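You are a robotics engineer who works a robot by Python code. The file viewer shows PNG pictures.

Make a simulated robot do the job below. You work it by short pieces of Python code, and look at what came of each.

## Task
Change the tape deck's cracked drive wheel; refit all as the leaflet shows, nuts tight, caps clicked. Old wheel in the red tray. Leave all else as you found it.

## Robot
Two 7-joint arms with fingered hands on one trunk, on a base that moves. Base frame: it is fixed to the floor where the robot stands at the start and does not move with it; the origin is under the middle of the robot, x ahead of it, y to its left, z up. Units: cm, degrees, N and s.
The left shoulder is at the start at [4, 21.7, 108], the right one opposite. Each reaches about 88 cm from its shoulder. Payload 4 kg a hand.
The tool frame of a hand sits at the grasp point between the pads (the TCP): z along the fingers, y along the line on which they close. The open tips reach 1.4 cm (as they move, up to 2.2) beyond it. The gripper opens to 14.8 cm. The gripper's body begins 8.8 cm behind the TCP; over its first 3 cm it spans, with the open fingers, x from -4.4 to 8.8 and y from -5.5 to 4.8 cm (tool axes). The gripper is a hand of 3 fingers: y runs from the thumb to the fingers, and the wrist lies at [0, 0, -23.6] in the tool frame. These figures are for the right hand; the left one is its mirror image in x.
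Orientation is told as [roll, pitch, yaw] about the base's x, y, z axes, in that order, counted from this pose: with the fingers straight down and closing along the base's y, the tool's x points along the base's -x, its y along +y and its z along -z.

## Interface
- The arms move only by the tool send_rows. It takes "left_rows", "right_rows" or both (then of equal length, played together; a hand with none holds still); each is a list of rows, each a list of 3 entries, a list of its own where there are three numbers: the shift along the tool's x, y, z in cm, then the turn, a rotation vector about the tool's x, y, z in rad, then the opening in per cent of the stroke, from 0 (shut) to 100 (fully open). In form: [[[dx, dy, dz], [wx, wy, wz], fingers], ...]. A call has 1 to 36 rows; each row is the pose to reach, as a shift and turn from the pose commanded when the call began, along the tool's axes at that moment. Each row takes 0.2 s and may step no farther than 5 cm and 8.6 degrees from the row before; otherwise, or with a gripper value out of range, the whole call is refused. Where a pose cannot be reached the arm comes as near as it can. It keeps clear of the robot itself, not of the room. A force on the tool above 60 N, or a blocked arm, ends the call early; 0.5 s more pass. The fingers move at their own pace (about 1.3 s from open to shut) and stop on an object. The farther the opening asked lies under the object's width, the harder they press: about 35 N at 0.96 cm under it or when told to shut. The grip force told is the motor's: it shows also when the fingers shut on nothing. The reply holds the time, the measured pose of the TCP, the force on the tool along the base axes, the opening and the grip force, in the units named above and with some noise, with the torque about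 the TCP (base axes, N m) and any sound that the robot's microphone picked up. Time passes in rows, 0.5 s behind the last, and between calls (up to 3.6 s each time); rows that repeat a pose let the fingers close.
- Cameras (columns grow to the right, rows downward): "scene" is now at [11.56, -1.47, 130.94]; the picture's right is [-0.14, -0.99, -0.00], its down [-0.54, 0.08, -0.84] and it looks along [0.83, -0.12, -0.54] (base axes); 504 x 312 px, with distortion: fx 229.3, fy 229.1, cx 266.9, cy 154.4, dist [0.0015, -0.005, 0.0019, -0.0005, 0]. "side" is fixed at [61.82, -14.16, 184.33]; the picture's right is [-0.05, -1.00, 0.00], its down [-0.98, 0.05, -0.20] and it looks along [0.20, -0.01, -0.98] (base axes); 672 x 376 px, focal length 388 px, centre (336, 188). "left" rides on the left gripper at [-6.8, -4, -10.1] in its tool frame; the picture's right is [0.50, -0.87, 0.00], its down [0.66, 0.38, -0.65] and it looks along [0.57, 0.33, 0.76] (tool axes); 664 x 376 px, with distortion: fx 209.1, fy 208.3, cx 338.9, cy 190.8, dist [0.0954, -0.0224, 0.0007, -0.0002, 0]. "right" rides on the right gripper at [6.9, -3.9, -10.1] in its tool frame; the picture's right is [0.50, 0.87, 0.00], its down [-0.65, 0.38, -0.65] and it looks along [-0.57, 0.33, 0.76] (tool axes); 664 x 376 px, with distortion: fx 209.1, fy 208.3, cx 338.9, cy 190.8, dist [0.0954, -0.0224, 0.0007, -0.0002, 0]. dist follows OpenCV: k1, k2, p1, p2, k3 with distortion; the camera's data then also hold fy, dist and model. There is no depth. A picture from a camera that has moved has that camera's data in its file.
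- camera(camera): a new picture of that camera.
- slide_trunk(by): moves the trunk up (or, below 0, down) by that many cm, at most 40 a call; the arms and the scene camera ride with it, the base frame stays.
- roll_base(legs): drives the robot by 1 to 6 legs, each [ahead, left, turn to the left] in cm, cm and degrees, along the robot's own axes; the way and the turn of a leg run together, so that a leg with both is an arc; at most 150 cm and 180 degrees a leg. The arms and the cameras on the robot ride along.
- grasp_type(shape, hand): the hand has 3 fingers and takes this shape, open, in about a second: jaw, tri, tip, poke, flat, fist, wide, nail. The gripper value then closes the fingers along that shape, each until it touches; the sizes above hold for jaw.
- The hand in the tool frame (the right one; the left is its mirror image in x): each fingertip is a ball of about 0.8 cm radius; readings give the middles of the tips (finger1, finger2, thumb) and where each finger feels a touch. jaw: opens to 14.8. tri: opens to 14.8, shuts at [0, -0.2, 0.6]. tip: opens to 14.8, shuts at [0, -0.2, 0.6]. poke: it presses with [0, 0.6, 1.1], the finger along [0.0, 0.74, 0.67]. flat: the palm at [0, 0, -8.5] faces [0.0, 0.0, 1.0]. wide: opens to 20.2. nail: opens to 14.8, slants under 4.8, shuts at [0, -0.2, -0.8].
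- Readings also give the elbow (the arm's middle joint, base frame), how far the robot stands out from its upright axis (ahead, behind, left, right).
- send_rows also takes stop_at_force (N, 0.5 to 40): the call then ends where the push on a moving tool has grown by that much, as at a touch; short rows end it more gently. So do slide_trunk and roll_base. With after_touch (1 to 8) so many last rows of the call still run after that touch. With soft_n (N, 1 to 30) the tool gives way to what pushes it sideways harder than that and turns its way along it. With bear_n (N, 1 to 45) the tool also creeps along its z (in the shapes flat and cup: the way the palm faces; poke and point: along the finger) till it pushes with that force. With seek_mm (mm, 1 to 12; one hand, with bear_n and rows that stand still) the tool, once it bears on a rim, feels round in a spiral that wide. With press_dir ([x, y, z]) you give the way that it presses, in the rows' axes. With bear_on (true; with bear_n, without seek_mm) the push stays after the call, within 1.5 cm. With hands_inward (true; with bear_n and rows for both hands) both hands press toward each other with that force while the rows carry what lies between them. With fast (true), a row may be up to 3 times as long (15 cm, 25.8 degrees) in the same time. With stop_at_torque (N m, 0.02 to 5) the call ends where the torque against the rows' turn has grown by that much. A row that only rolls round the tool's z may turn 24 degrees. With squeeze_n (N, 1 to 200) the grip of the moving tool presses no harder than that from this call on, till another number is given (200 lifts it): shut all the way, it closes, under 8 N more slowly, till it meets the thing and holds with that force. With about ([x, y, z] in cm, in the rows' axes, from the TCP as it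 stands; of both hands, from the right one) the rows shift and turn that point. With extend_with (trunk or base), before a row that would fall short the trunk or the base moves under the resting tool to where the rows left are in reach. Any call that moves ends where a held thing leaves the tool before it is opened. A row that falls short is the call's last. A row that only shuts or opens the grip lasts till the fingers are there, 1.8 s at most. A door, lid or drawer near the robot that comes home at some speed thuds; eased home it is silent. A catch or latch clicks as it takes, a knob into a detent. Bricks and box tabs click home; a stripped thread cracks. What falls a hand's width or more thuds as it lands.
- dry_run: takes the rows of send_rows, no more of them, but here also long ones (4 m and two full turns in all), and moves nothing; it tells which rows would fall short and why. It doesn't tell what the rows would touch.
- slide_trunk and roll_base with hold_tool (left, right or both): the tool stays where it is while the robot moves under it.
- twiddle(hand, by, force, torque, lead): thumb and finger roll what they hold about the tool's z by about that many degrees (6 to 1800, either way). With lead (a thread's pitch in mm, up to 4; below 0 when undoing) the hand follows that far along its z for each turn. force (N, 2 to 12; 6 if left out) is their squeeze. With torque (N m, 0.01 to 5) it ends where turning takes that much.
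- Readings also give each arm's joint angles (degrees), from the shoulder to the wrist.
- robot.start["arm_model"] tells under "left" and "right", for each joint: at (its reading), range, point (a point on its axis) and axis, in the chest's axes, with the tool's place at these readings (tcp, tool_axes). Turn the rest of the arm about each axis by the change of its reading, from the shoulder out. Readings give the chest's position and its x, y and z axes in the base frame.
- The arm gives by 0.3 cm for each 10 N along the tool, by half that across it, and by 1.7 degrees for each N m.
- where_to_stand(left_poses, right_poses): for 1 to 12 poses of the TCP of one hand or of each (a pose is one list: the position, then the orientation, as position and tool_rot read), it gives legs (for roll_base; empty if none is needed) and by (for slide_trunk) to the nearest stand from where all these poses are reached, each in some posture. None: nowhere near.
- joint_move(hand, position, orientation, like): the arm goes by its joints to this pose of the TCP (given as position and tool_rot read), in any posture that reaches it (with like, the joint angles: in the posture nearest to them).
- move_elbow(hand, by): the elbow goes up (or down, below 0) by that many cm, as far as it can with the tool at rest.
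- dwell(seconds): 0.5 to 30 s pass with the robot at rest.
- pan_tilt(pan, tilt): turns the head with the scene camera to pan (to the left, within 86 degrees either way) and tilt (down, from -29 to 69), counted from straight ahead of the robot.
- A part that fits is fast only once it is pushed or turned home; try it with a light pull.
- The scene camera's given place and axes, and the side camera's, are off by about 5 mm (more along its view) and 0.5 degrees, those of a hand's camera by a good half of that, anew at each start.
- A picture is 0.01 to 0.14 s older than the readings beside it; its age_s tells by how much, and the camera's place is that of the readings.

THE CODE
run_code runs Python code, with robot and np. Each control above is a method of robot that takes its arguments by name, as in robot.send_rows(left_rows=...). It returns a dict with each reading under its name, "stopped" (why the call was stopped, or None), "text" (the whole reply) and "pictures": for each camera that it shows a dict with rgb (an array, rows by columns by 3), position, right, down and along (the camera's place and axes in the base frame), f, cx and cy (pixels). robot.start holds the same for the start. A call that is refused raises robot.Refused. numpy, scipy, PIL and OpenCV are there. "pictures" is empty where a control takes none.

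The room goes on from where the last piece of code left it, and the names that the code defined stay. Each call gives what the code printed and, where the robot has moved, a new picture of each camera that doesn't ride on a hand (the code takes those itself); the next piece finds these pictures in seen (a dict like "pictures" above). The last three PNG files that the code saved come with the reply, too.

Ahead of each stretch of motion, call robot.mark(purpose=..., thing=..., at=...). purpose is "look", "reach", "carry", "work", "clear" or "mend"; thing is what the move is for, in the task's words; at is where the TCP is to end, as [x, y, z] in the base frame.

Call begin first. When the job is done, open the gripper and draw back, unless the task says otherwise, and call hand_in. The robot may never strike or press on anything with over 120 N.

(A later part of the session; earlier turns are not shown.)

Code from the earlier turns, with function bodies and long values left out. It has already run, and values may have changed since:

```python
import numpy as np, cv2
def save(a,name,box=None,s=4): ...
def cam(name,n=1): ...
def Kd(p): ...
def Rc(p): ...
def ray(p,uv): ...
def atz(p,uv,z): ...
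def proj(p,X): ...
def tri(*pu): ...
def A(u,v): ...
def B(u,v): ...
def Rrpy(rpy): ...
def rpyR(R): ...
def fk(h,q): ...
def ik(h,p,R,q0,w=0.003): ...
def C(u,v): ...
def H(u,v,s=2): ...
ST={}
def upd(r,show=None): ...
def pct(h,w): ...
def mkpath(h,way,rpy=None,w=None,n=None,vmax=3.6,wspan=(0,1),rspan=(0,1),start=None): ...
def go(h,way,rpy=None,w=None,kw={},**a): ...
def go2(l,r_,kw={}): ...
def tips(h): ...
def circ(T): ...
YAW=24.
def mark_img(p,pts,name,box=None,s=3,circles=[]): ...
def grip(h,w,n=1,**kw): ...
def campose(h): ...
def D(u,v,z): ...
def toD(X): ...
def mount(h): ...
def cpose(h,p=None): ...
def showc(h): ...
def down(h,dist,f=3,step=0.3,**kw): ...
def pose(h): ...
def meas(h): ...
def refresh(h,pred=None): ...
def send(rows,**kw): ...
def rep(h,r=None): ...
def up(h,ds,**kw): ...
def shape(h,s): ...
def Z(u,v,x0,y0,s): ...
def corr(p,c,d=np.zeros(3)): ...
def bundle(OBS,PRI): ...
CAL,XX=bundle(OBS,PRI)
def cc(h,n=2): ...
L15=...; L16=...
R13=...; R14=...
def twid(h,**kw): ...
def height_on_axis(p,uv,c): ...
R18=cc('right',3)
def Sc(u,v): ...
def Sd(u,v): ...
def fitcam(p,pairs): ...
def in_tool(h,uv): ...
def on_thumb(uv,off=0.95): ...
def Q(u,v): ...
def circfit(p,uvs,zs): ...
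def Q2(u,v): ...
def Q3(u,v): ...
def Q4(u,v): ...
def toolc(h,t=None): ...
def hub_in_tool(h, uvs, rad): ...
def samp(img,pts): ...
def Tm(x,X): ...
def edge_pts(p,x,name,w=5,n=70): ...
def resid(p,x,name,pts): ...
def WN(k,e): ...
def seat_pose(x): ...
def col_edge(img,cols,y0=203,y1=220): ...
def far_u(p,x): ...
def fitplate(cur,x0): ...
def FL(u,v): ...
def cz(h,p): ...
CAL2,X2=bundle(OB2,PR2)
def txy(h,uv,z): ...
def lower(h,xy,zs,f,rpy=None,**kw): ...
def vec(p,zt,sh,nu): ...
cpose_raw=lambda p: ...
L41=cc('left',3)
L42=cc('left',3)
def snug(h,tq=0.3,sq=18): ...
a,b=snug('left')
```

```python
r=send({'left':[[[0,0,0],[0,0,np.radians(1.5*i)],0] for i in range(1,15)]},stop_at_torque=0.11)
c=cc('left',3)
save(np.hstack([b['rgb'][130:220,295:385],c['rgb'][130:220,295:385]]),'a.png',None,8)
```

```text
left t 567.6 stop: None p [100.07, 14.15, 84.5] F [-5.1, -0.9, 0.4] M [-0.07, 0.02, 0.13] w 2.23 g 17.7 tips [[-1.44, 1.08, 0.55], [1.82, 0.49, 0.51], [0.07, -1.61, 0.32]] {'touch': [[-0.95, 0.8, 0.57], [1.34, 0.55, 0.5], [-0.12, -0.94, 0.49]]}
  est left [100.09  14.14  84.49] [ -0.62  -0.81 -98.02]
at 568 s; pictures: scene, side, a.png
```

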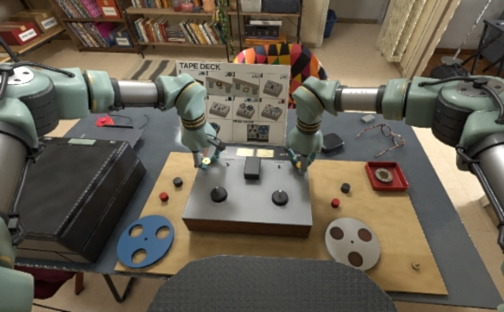

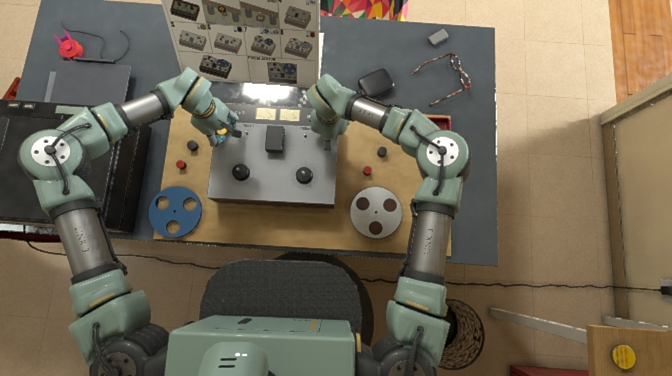

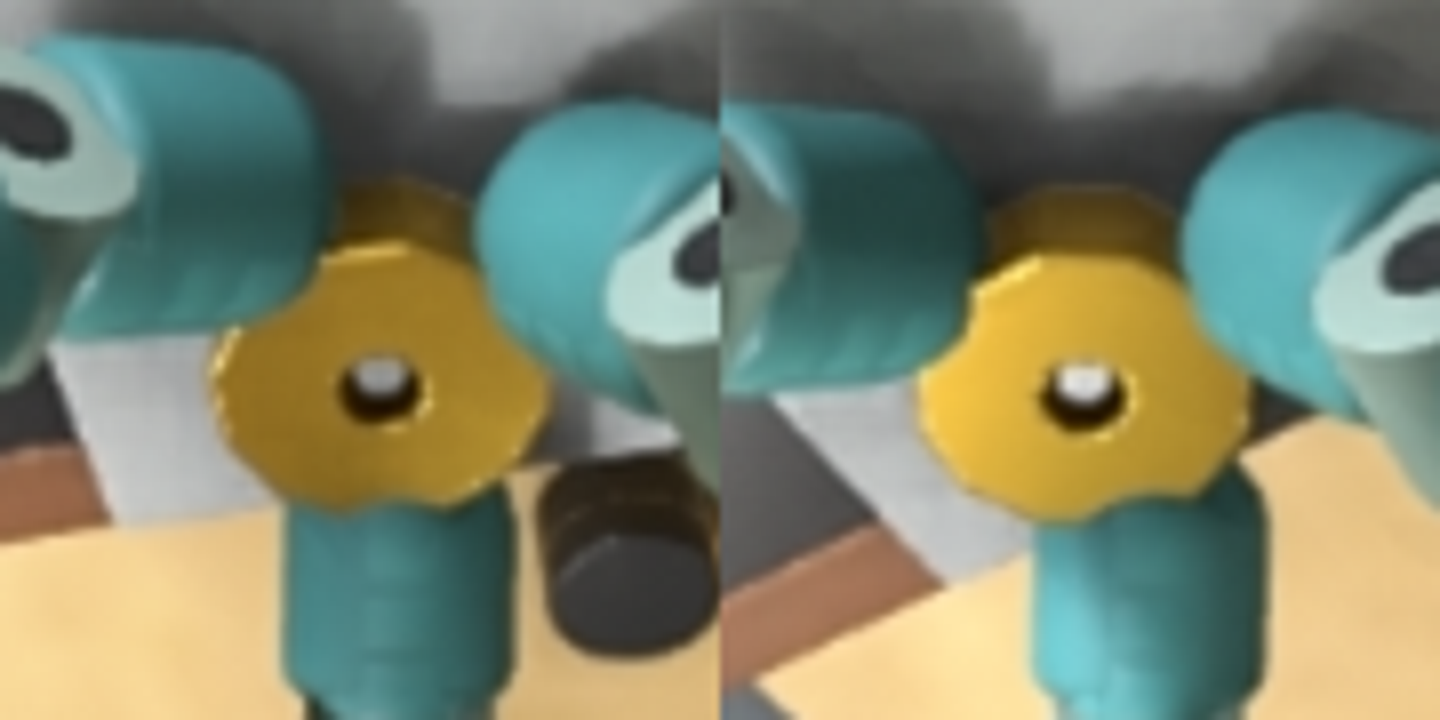

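```python
robot.mark(purpose='clear',thing='left nut',at=[99.1,25.1,79])
r=grip('left',4.2)
p=pose('left')[0]
r=go('left',[p+[0,0,4],[99.6,20,89],[99.15,24.7,86],[99.11,25.15,79]],[0,0,YAW],rspan=(0.12,0.72),n=34)
L43=cc('left',3); mark_img(L43,[[99.11,25.15,76.1]],'b.png',(200,40,480,280),3)
robot.mark(purpose='work',thing='right nut',at=[97.56,-15.0,84.55])
r=twid('right',by=1800,lead=0.8,force=8,torque=0.2); print(ST['right_joint angles'],ST['right_tool_rot'])
R66=cc('right',3); save(R66['rgb'],'a.png',(260,90,420,230),6)
```

```text
left t 569.8 stop: None p [100.05, 14.14, 84.51] F [-0.5, -0.3, 2.5] M [0.08, -0.02, 0.01] w 4.47 g 0.1 tips [[-2.64, 1.48, 0.61], [2.68, 1.77, 0.49], [-0.02, -2.83, 0.61]] {'mean force': [-1.02, 0.33, 1.21], 'touch': [None, [2.42, 2.01, 1.39], None]}
  est left [100.04  14.15  84.5 ] [ -0.76  -0.88 -97.76]
left t 576.8 stop: None p [99.49, 25.31, 79.1] F [-1.0, 0.0, 0.5] M [0.0, 0.01, -0.03] w 4.27 g 0.0 tips [[-2.5, 1.55, 0.61], [2.52, 1.52, 0.61], [-0.02, -2.83, 0.61]] 
  est left [99.44 25.31 79.08] [-0.   -0.44 23.49]
right t 656.0 stop: None p [97.29, -14.82, 84.6] F [-0.5, 0.2, 0.3] M [-0.01, 0.03, 0.01] w 3.18 g 0.2 tips [[1.99, 1.14, 0.58], [-1.99, 1.21, 0.62], [0.04, -2.26, 0.5]] {'fingers rolled': 1100.0, 'strokes': 9, 'mean force': [-0.44, 0.32, -0.34]}
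  est right [ 97.27 -14.86  84.55] [ -0.57  -0.36 -56.61]
[81.2, 18.0, -91.1, 78.9, -129.9, 102.7, 171.1] [-0.6, -0.3, -56.6]
at 656 s; pictures: scene, side, b.png, a.png
```

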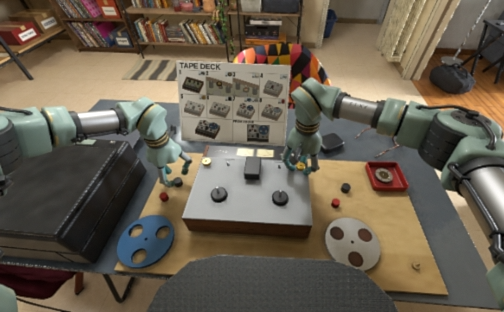

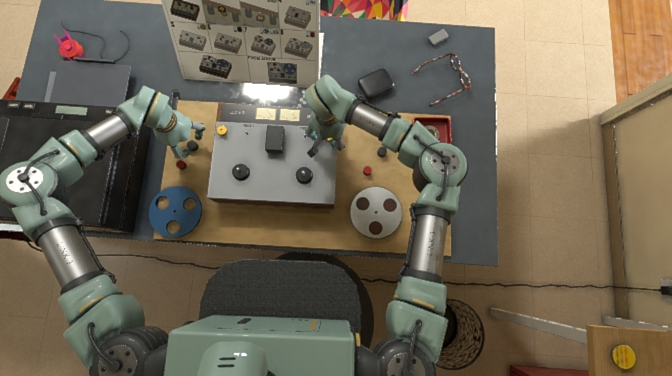

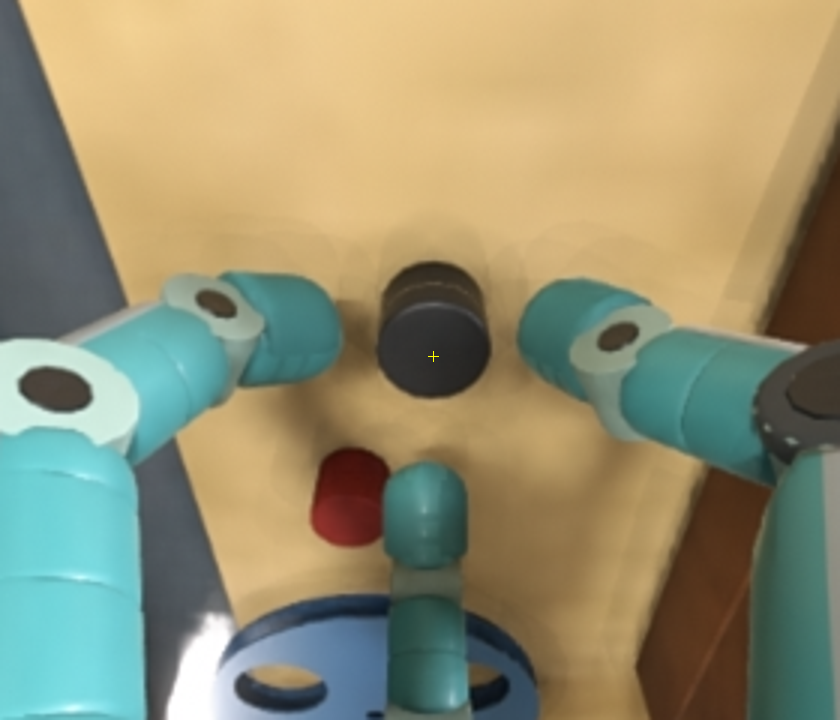

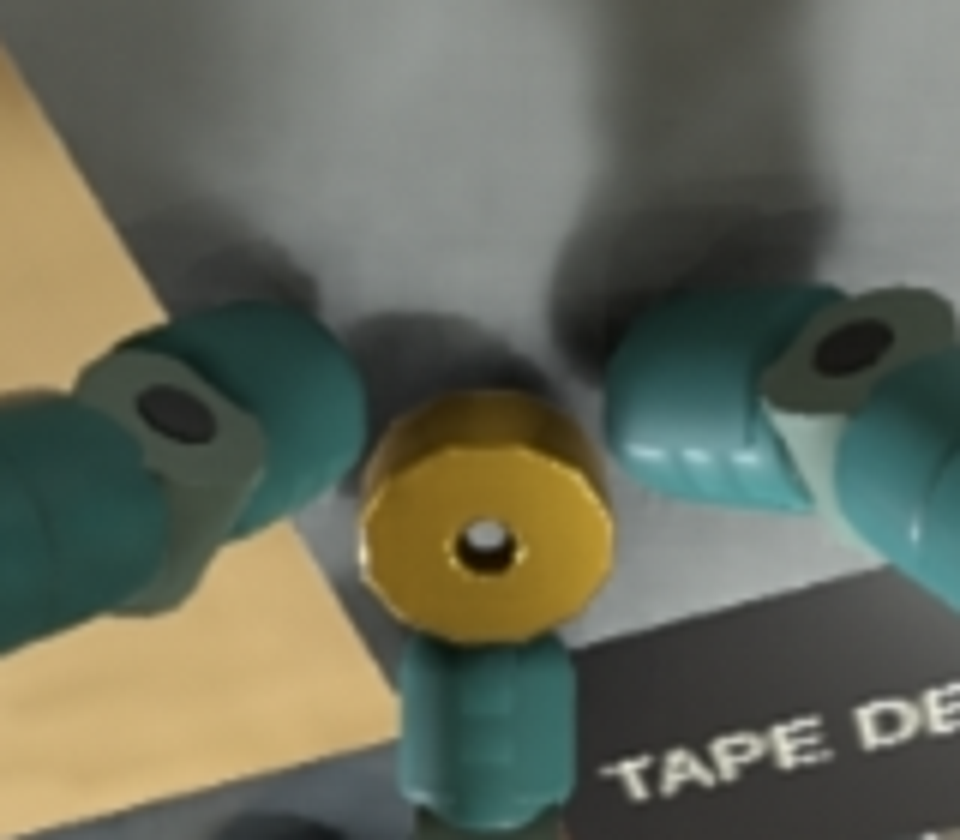

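```python
r=twid('right',by=360,lead=0.3,force=8,torque=0.2); print(ST['right_joint angles'],ST['right_tool_rot'])
R67=cc('right',3); save(R67['rgb'],'a.png',(260,90,420,230),6)
save(np.hstack([R18['rgb'][140:210,305:375],R66['rgb'][140:210,305:375],R67['rgb'][140:210,305:375]]),'b.png',None,7)
```

```text
right t 681.8 stop: the twist at the wrist rose to the torque asked for p [97.58, -14.95, 84.48] F [-0.6, -1.1, 0.2] M [0.01, -0.02, -0.03] w 3.12 g 0.0 tips [[2.02, 1.24, 0.62], [-2.05, 1.17, 0.6], [-0.03, -2.26, 0.62]] {'fingers rolled': 78.0, 'strokes': 2, 'mean force': [-0.17, -0.49, -0.38]}
  est right [ 97.64 -14.9   84.49] [  0.89   0.24 102.59]
[91.3, 16.1, -109.1, 77.4, -109.4, 86.2, 17.5] [1.0, 0.2, 102.6]
at 682 s; pictures: scene, side, a.png, b.png
```

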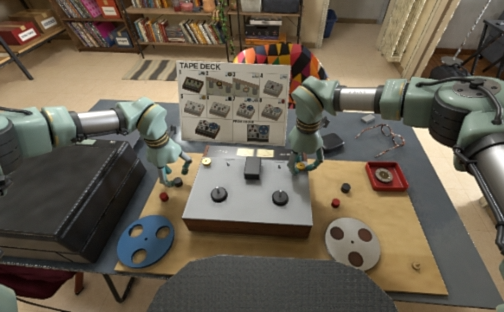

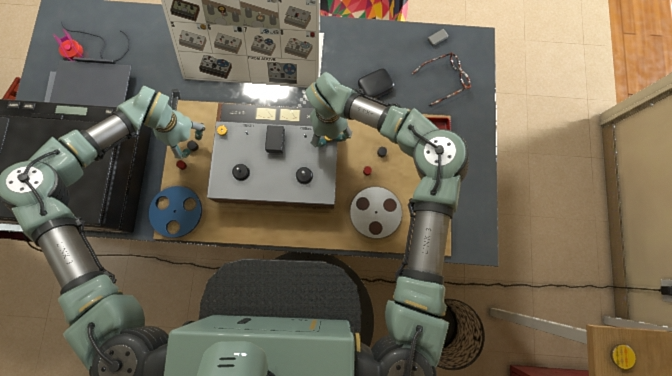

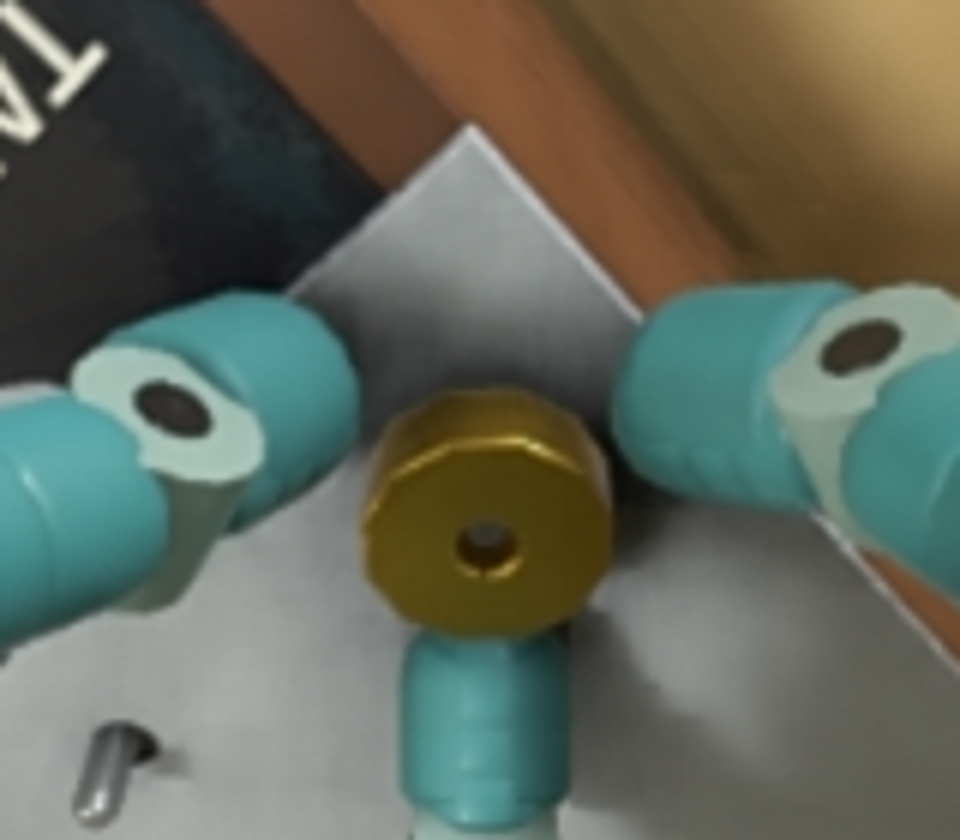

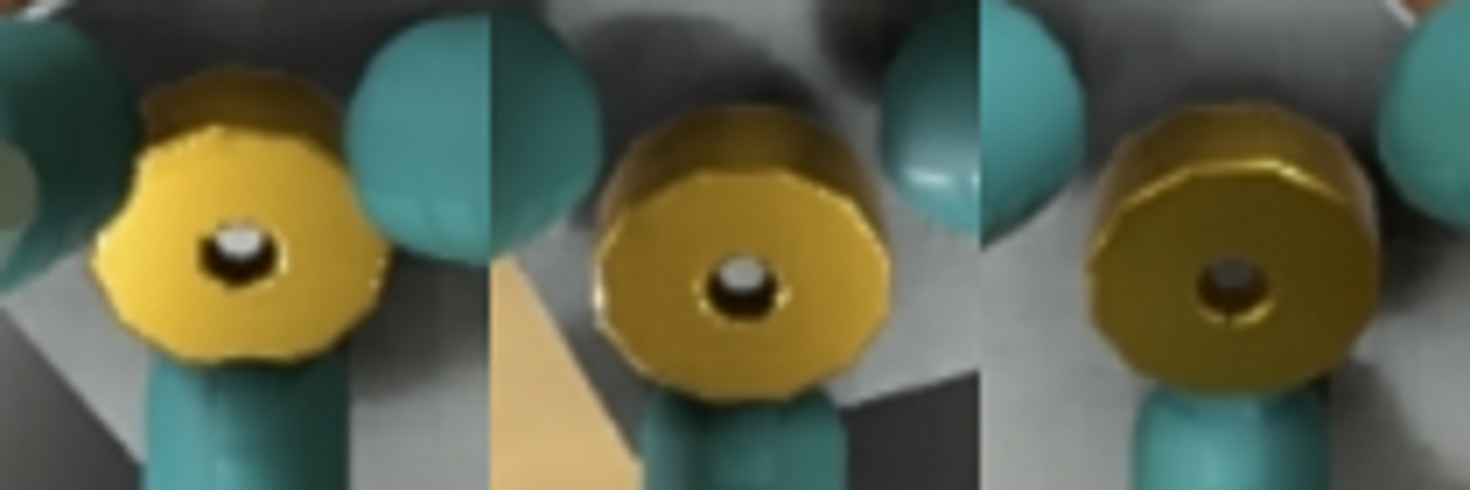

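```python
S=corr(cam('side',3),CAL['side'])
save(S['rgb'],'s.png',(150,20,520,260),3)
Lk=corr(cc('left',3),CAL2['left'])
mark_img(Lk,[[99.11,25.15,76.3]],'l.png',None,2,[([99.11,25.15,76.3],1.2),([99.11,25.15,74.2],1.2)])
Rk=corr(cc('right',3),CAL2['right'])
save(Rk['rgb'],'r.png',None,2)
print(pose('left'),pose('right'))
```

```text
(array([99.44, 25.31, 79.08]), array([[-0.92, -0.4 ,  0.01],
       [-0.4 ,  0.92,  0.  ],
       [-0.01, -0.  , -1.  ]])) (array([ 97.64, -14.9 ,  84.49]), array([[ 0.22, -0.98, -0.01],
       [-0.98, -0.22, -0.01],
       [ 0.  ,  0.02, -1.  ]]))
at 682 s; pictures: s.png, l.png, r.png
```

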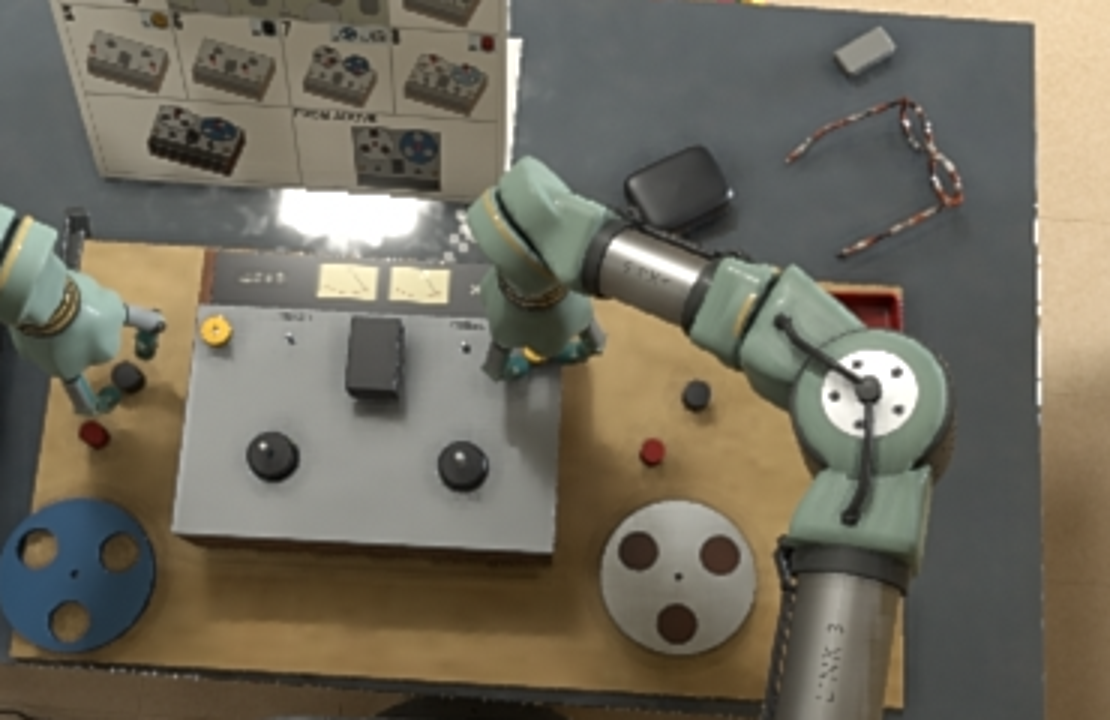

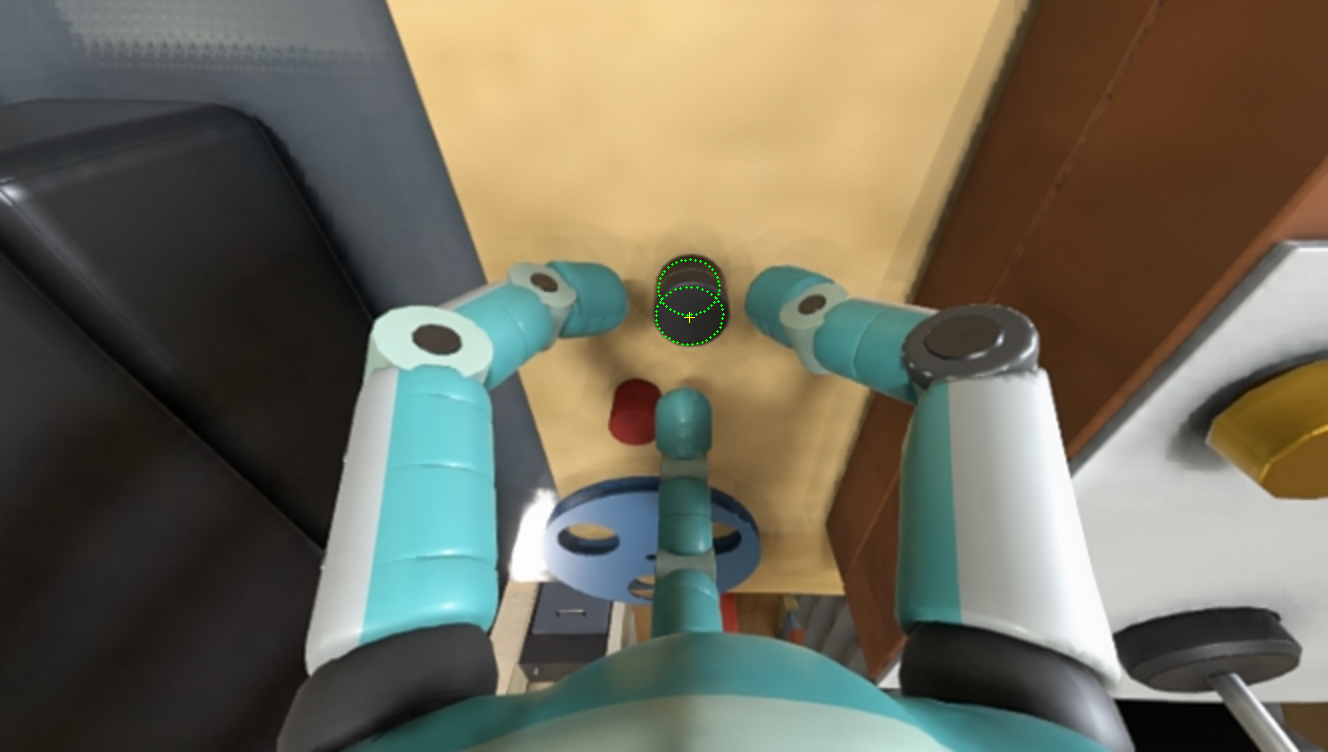

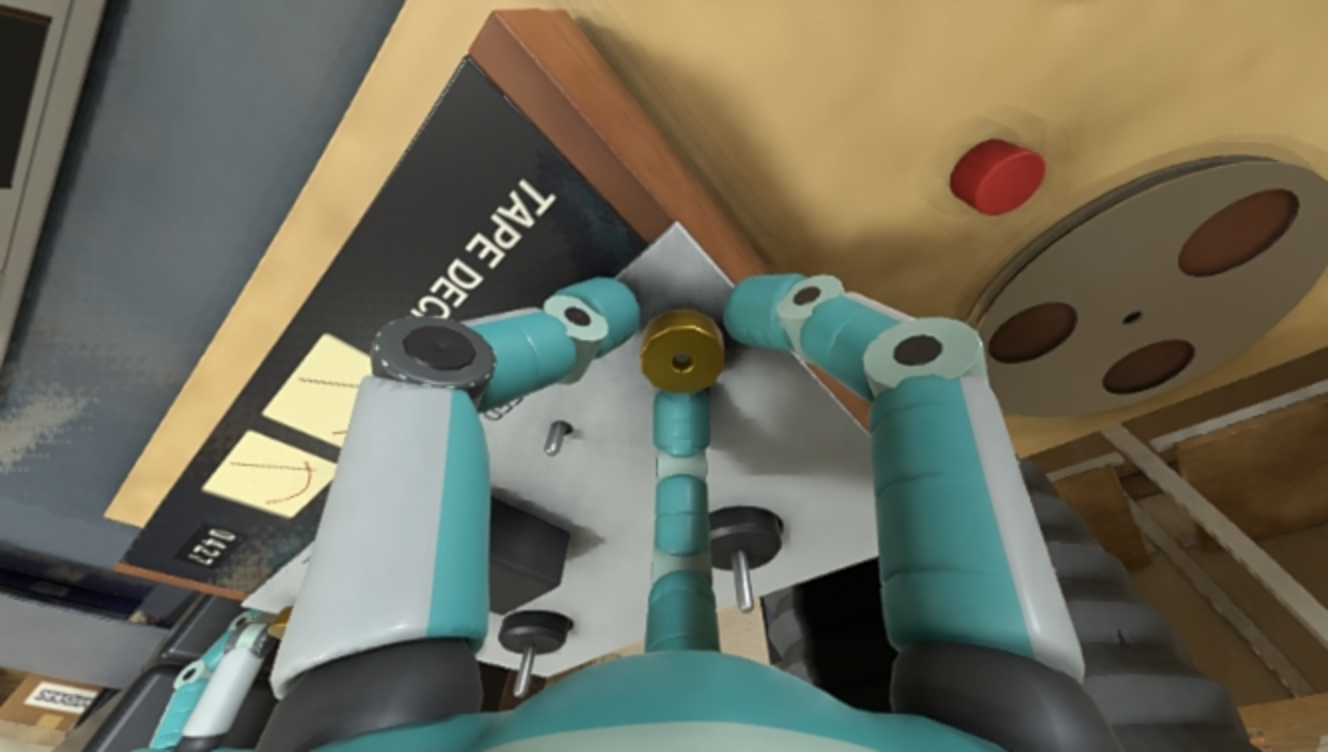

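```python
save(S['rgb'],'s.png',(350,130,400,185),14)
mark_img(S,[[94.87,-30.11,76.3],[89.36,-25.56,76.0]],'s2.png',(350,130,400,185),14,[([94.87,-30.11,76.3],1.2),([89.36,-25.56,76.0],1.0)])
mark_img(Lk,[[99.11,25.15,76.3]],'l.png',(310,110,380,190),10,[([99.11,25.15,76.3],1.2),([99.11,25.15,74.2],1.2)])
print(ST['left_fingertips'],toolc('left'))
```

```text
[[-2.5, 1.55, 0.61], [2.52, 1.52, 0.61], [-0.02, -2.83, 0.61]] [0.   0.07]
at 682 s; pictures: s.png, s2.png, l.png
```

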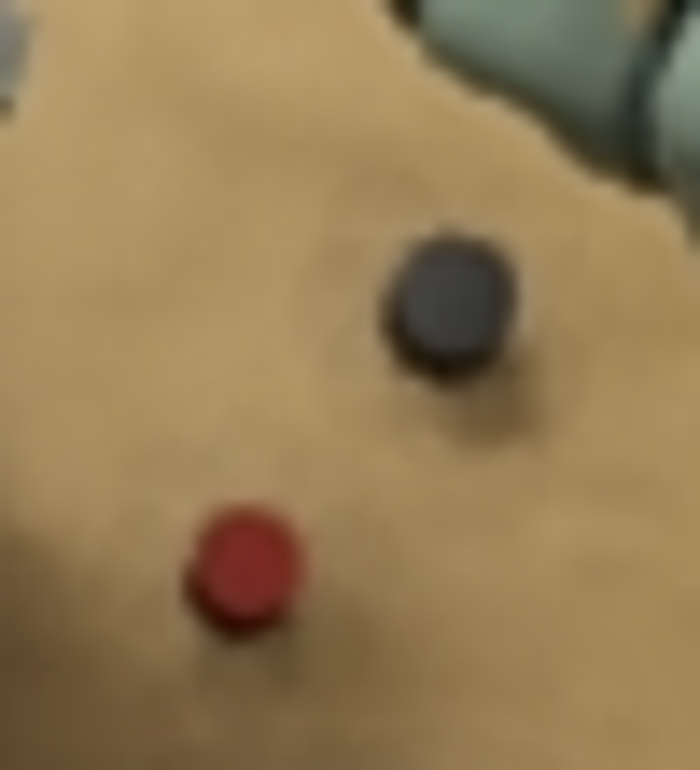

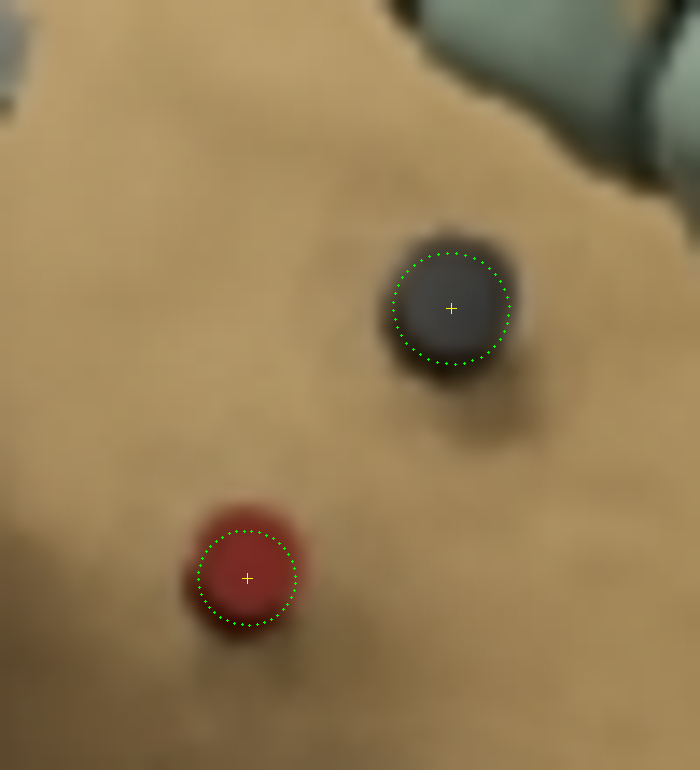

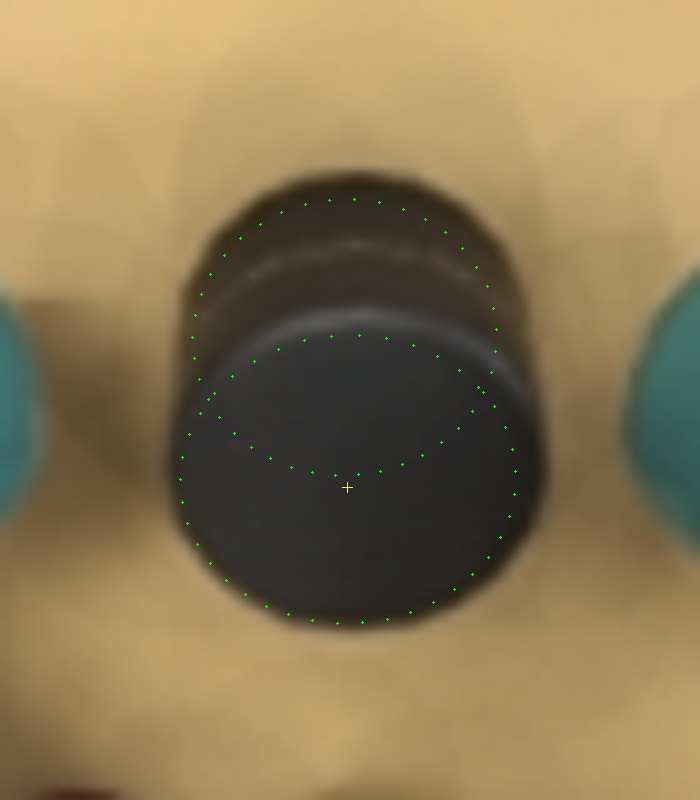

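```python
kL=atz(Lk,Z(358,470,310,110,10),76.3); print(kL)
robot.mark(purpose='reach',thing='black knobs (left and right)',at=[94.87,-30.11,79.2])
r=go2(dict(way=[[kL[0]+0.03,kL[1]-0.06,77.6],[kL[0]+0.03,kL[1]-0.06,75.95]],rpy=[0,0,24],w=4.2),
      dict(way=[[97.64,-14.9,86.5],[97.4,-16.5,88.6],[95.6,-26,86.5],[94.87,-30.11,81.5],[94.87,-30.11,79.2]],rpy=[0,0,24],w=4.2,wspan=(0,0.15),rspan=(0.12,0.9)))
print(r['stopped'])
Lk=corr(cc('left',2),CAL2['left']); Rk=corr(cc('right',2),CAL2['right'])
mark_img(Lk,[kL],'l.png',(230,90,450,260),5,[(kL,1.3)])
mark_img(Rk,[[94.87,-30.11,76.3]],'r.png',(280,100,400,200),8,[([94.87,-30.11,76.3],1.3)])
```

```text
[99.24 25.06 76.3 ]
left t 686.2 stop: None p [99.25, 24.95, 75.95] F [-0.1, 0.2, -0.9] M [0.0, 0.01, -0.01] w 4.27 g 0.1 tips [[-2.5, 1.55, 0.61], [2.52, 1.52, 0.61], [-0.02, -2.83, 0.61]] 
right t 686.2 stop: None p [94.86, -30.05, 79.31] F [0.1, 1.2, 0.1] M [0.03, -0.02, -0.01] w 4.17 g 0.2 tips [[2.53, 1.37, 0.57], [-2.5, 1.35, 0.54], [0.04, -2.92, 0.57]] 
  est left [99.26 24.96 75.93] [-0.02 -0.44 23.81]
  est right [ 94.86 -30.17  79.24] [-0.07  0.02 23.96]
None
at 686 s; pictures: scene, side, l.png, r.png
```

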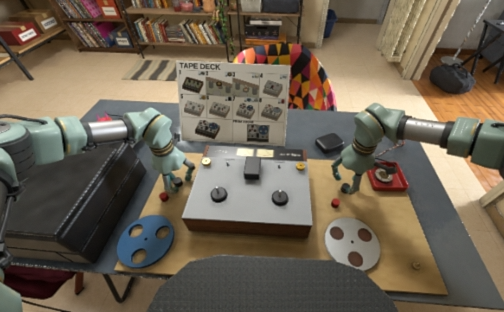

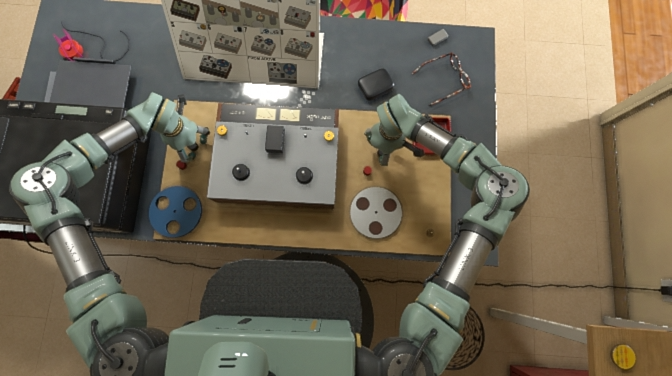

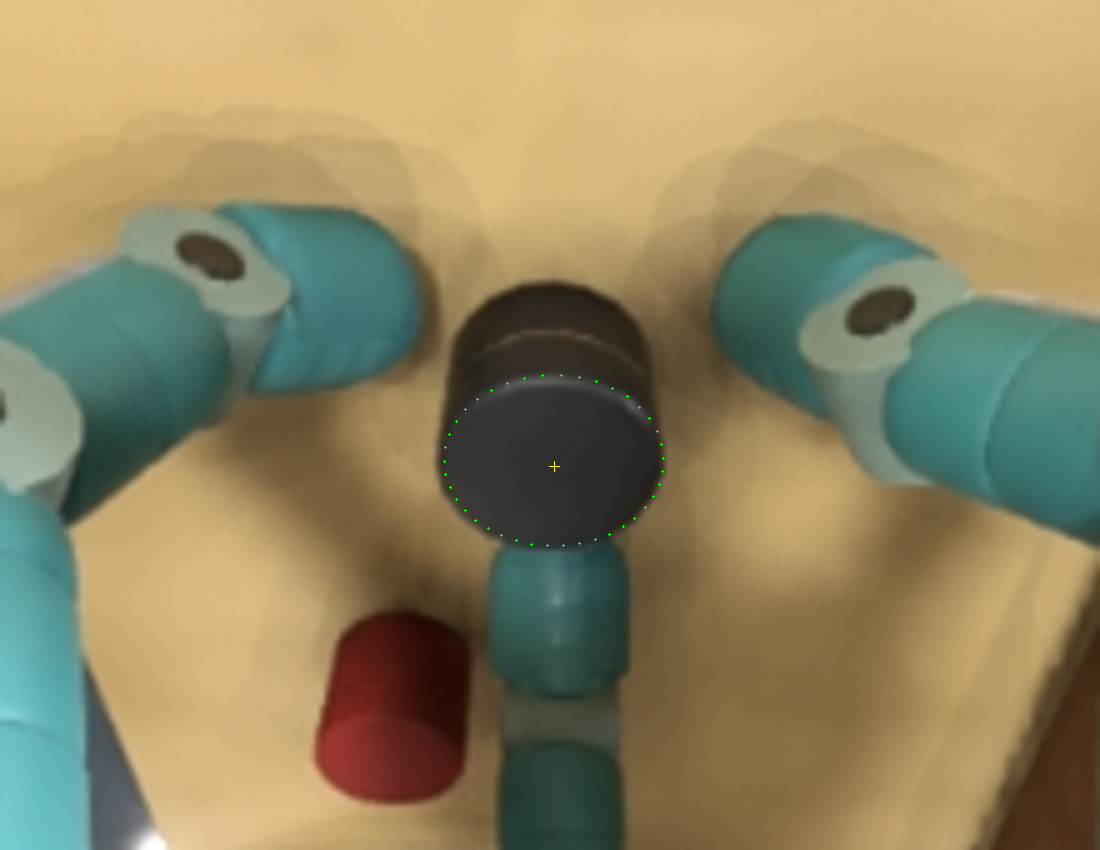

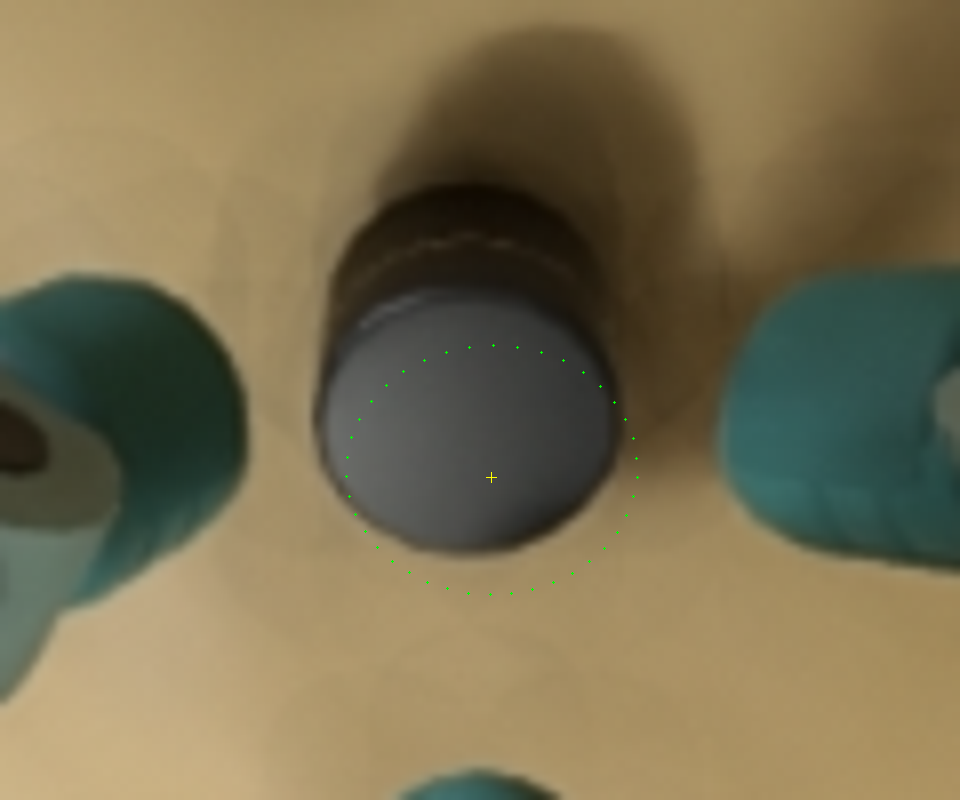

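```python
kR=atz(Rk,Z(467,424,280,100,8),76.3); print(kR, txy('right',Z(467,424,280,100,8),79.24-76.3))
robot.mark(purpose='reach',thing='right black knob',at=[kR[0],kR[1],75.95])
r=go('right',[[kR[0],kR[1]+0.03,77.7],[kR[0],kR[1]+0.03,75.95]],[0,0,24],kw=dict(stop_at_force=5))
Rk=corr(cc('right',2),CAL2['right'])
mark_img(Rk,[kR],'r.png',(230,90,450,260),5,[(kR,1.3)])
```

```text
[ 94.73 -30.68  76.3 ] [ 0.24 -0.24]
right t 688.0 stop: None p [94.77, -30.42, 76.1] F [0.0, 0.1, 0.5] M [-0.04, 0.04, 0.01] w 4.17 g 0.1 tips [[2.53, 1.37, 0.57], [-2.5, 1.35, 0.54], [0.04, -2.92, 0.57]] 
  est right [ 94.77 -30.53  76.02] [-0.07 -0.   23.96]
at 688 s; pictures: scene, side, r.png
```

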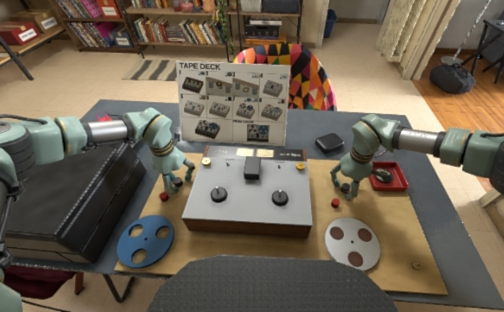

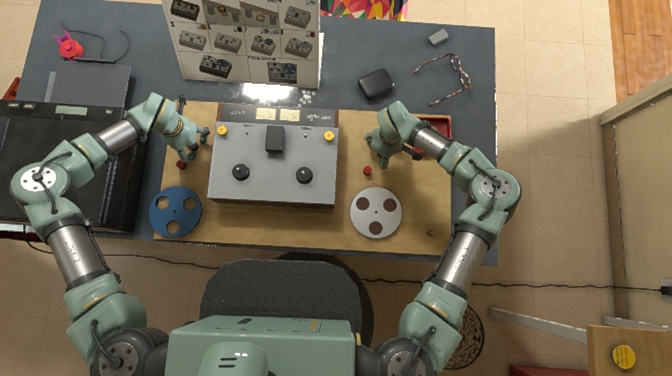

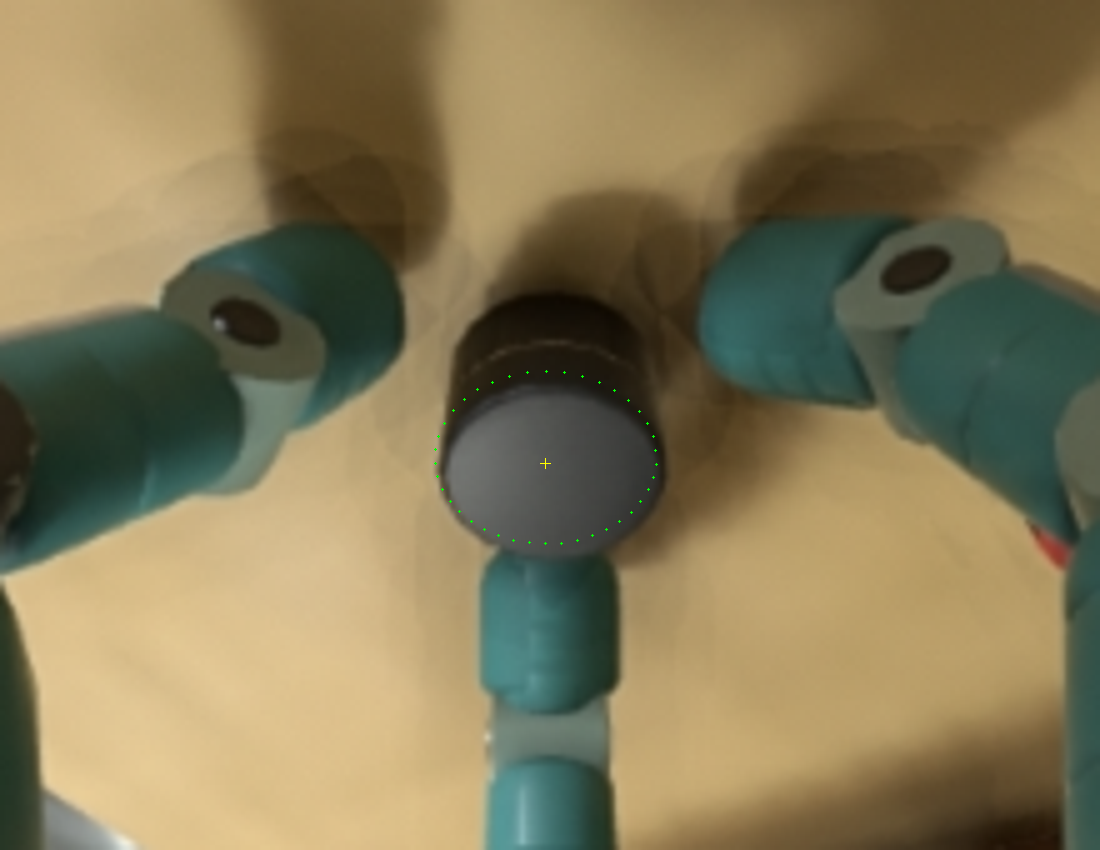

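```python
robot.mark(purpose='reach',thing='black knobs',at=list(pose('right')[0]))
r=send({h:[[[0,0,0],[0,0,0],0]] for h in('left','right')},squeeze_n=20)
for h in('left','right'): print(h,toolc(h),circ(ST[h+'_fingertips'])[1], ST.get(h+'_touch'))
Lk=corr(cc('left',2),CAL2['left']); Rk=corr(cc('right',2),CAL2['right'])
save(np.hstack([Lk['rgb'][90:260,260:420],Rk['rgb'][90:260,260:420]]),'lr.png',None,4)
save(np.hstack([L15['rgb'][90:260,260:420],R13['rgb'][90:260,260:420]]),'lr0.png',None,4)
save(np.hstack([L16['rgb'][90:260,260:420],R14['rgb'][90:260,260:420]]),'lr1.png',None,4)
```

```text
left t 689.7 stop: None p [99.25, 24.95, 75.95] F [0.6, 0.0, 0.1] M [-0.02, 0.02, -0.03] w 2.4 g 20.0 tips [[-1.7, 0.98, 0.48], [1.58, 0.83, 0.54], [0.05, -1.74, 0.46]] {'mean force': [-0.07, 0.01, 0.23], 'touch': [[-1.23, 0.71, 0.39], [1.11, 0.7, 0.41], [0.01, -1.29, 0.28]]}
right t 689.7 stop: None p [94.79, -30.4, 76.05] F [0.1, 0.4, -0.1] M [0.02, -0.03, -0.03] w 2.47 g 20.4 tips [[1.6, 0.92, 0.52], [-1.6, 1.01, 0.55], [-0.02, -1.77, 0.44]] {'mean force': [0.22, -0.08, 0.06], 'touch': [[1.22, 0.71, 0.5], [-1.28, 0.71, 0.34], [-0.05, -1.29, 0.3]]}
  est left [99.25 24.94 75.92] [-0.02 -0.44 23.81]
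  est right [ 94.8  -30.47  76.02] [-0.07 -0.01 23.96]
left [-0.1   0.09] 1.8340825358878587 [[-1.23, 0.71, 0.39], [1.11, 0.7, 0.41], [0.01, -1.29, 0.28]]
right [-0.03  0.07] 1.8359968902933572 [[1.22, 0.71, 0.5], [-1.28, 0.71, 0.34], [-0.05, -1.29, 0.3]]
at 690 s; pictures: scene, side, lr.png, lr0.png, lr1.png
```

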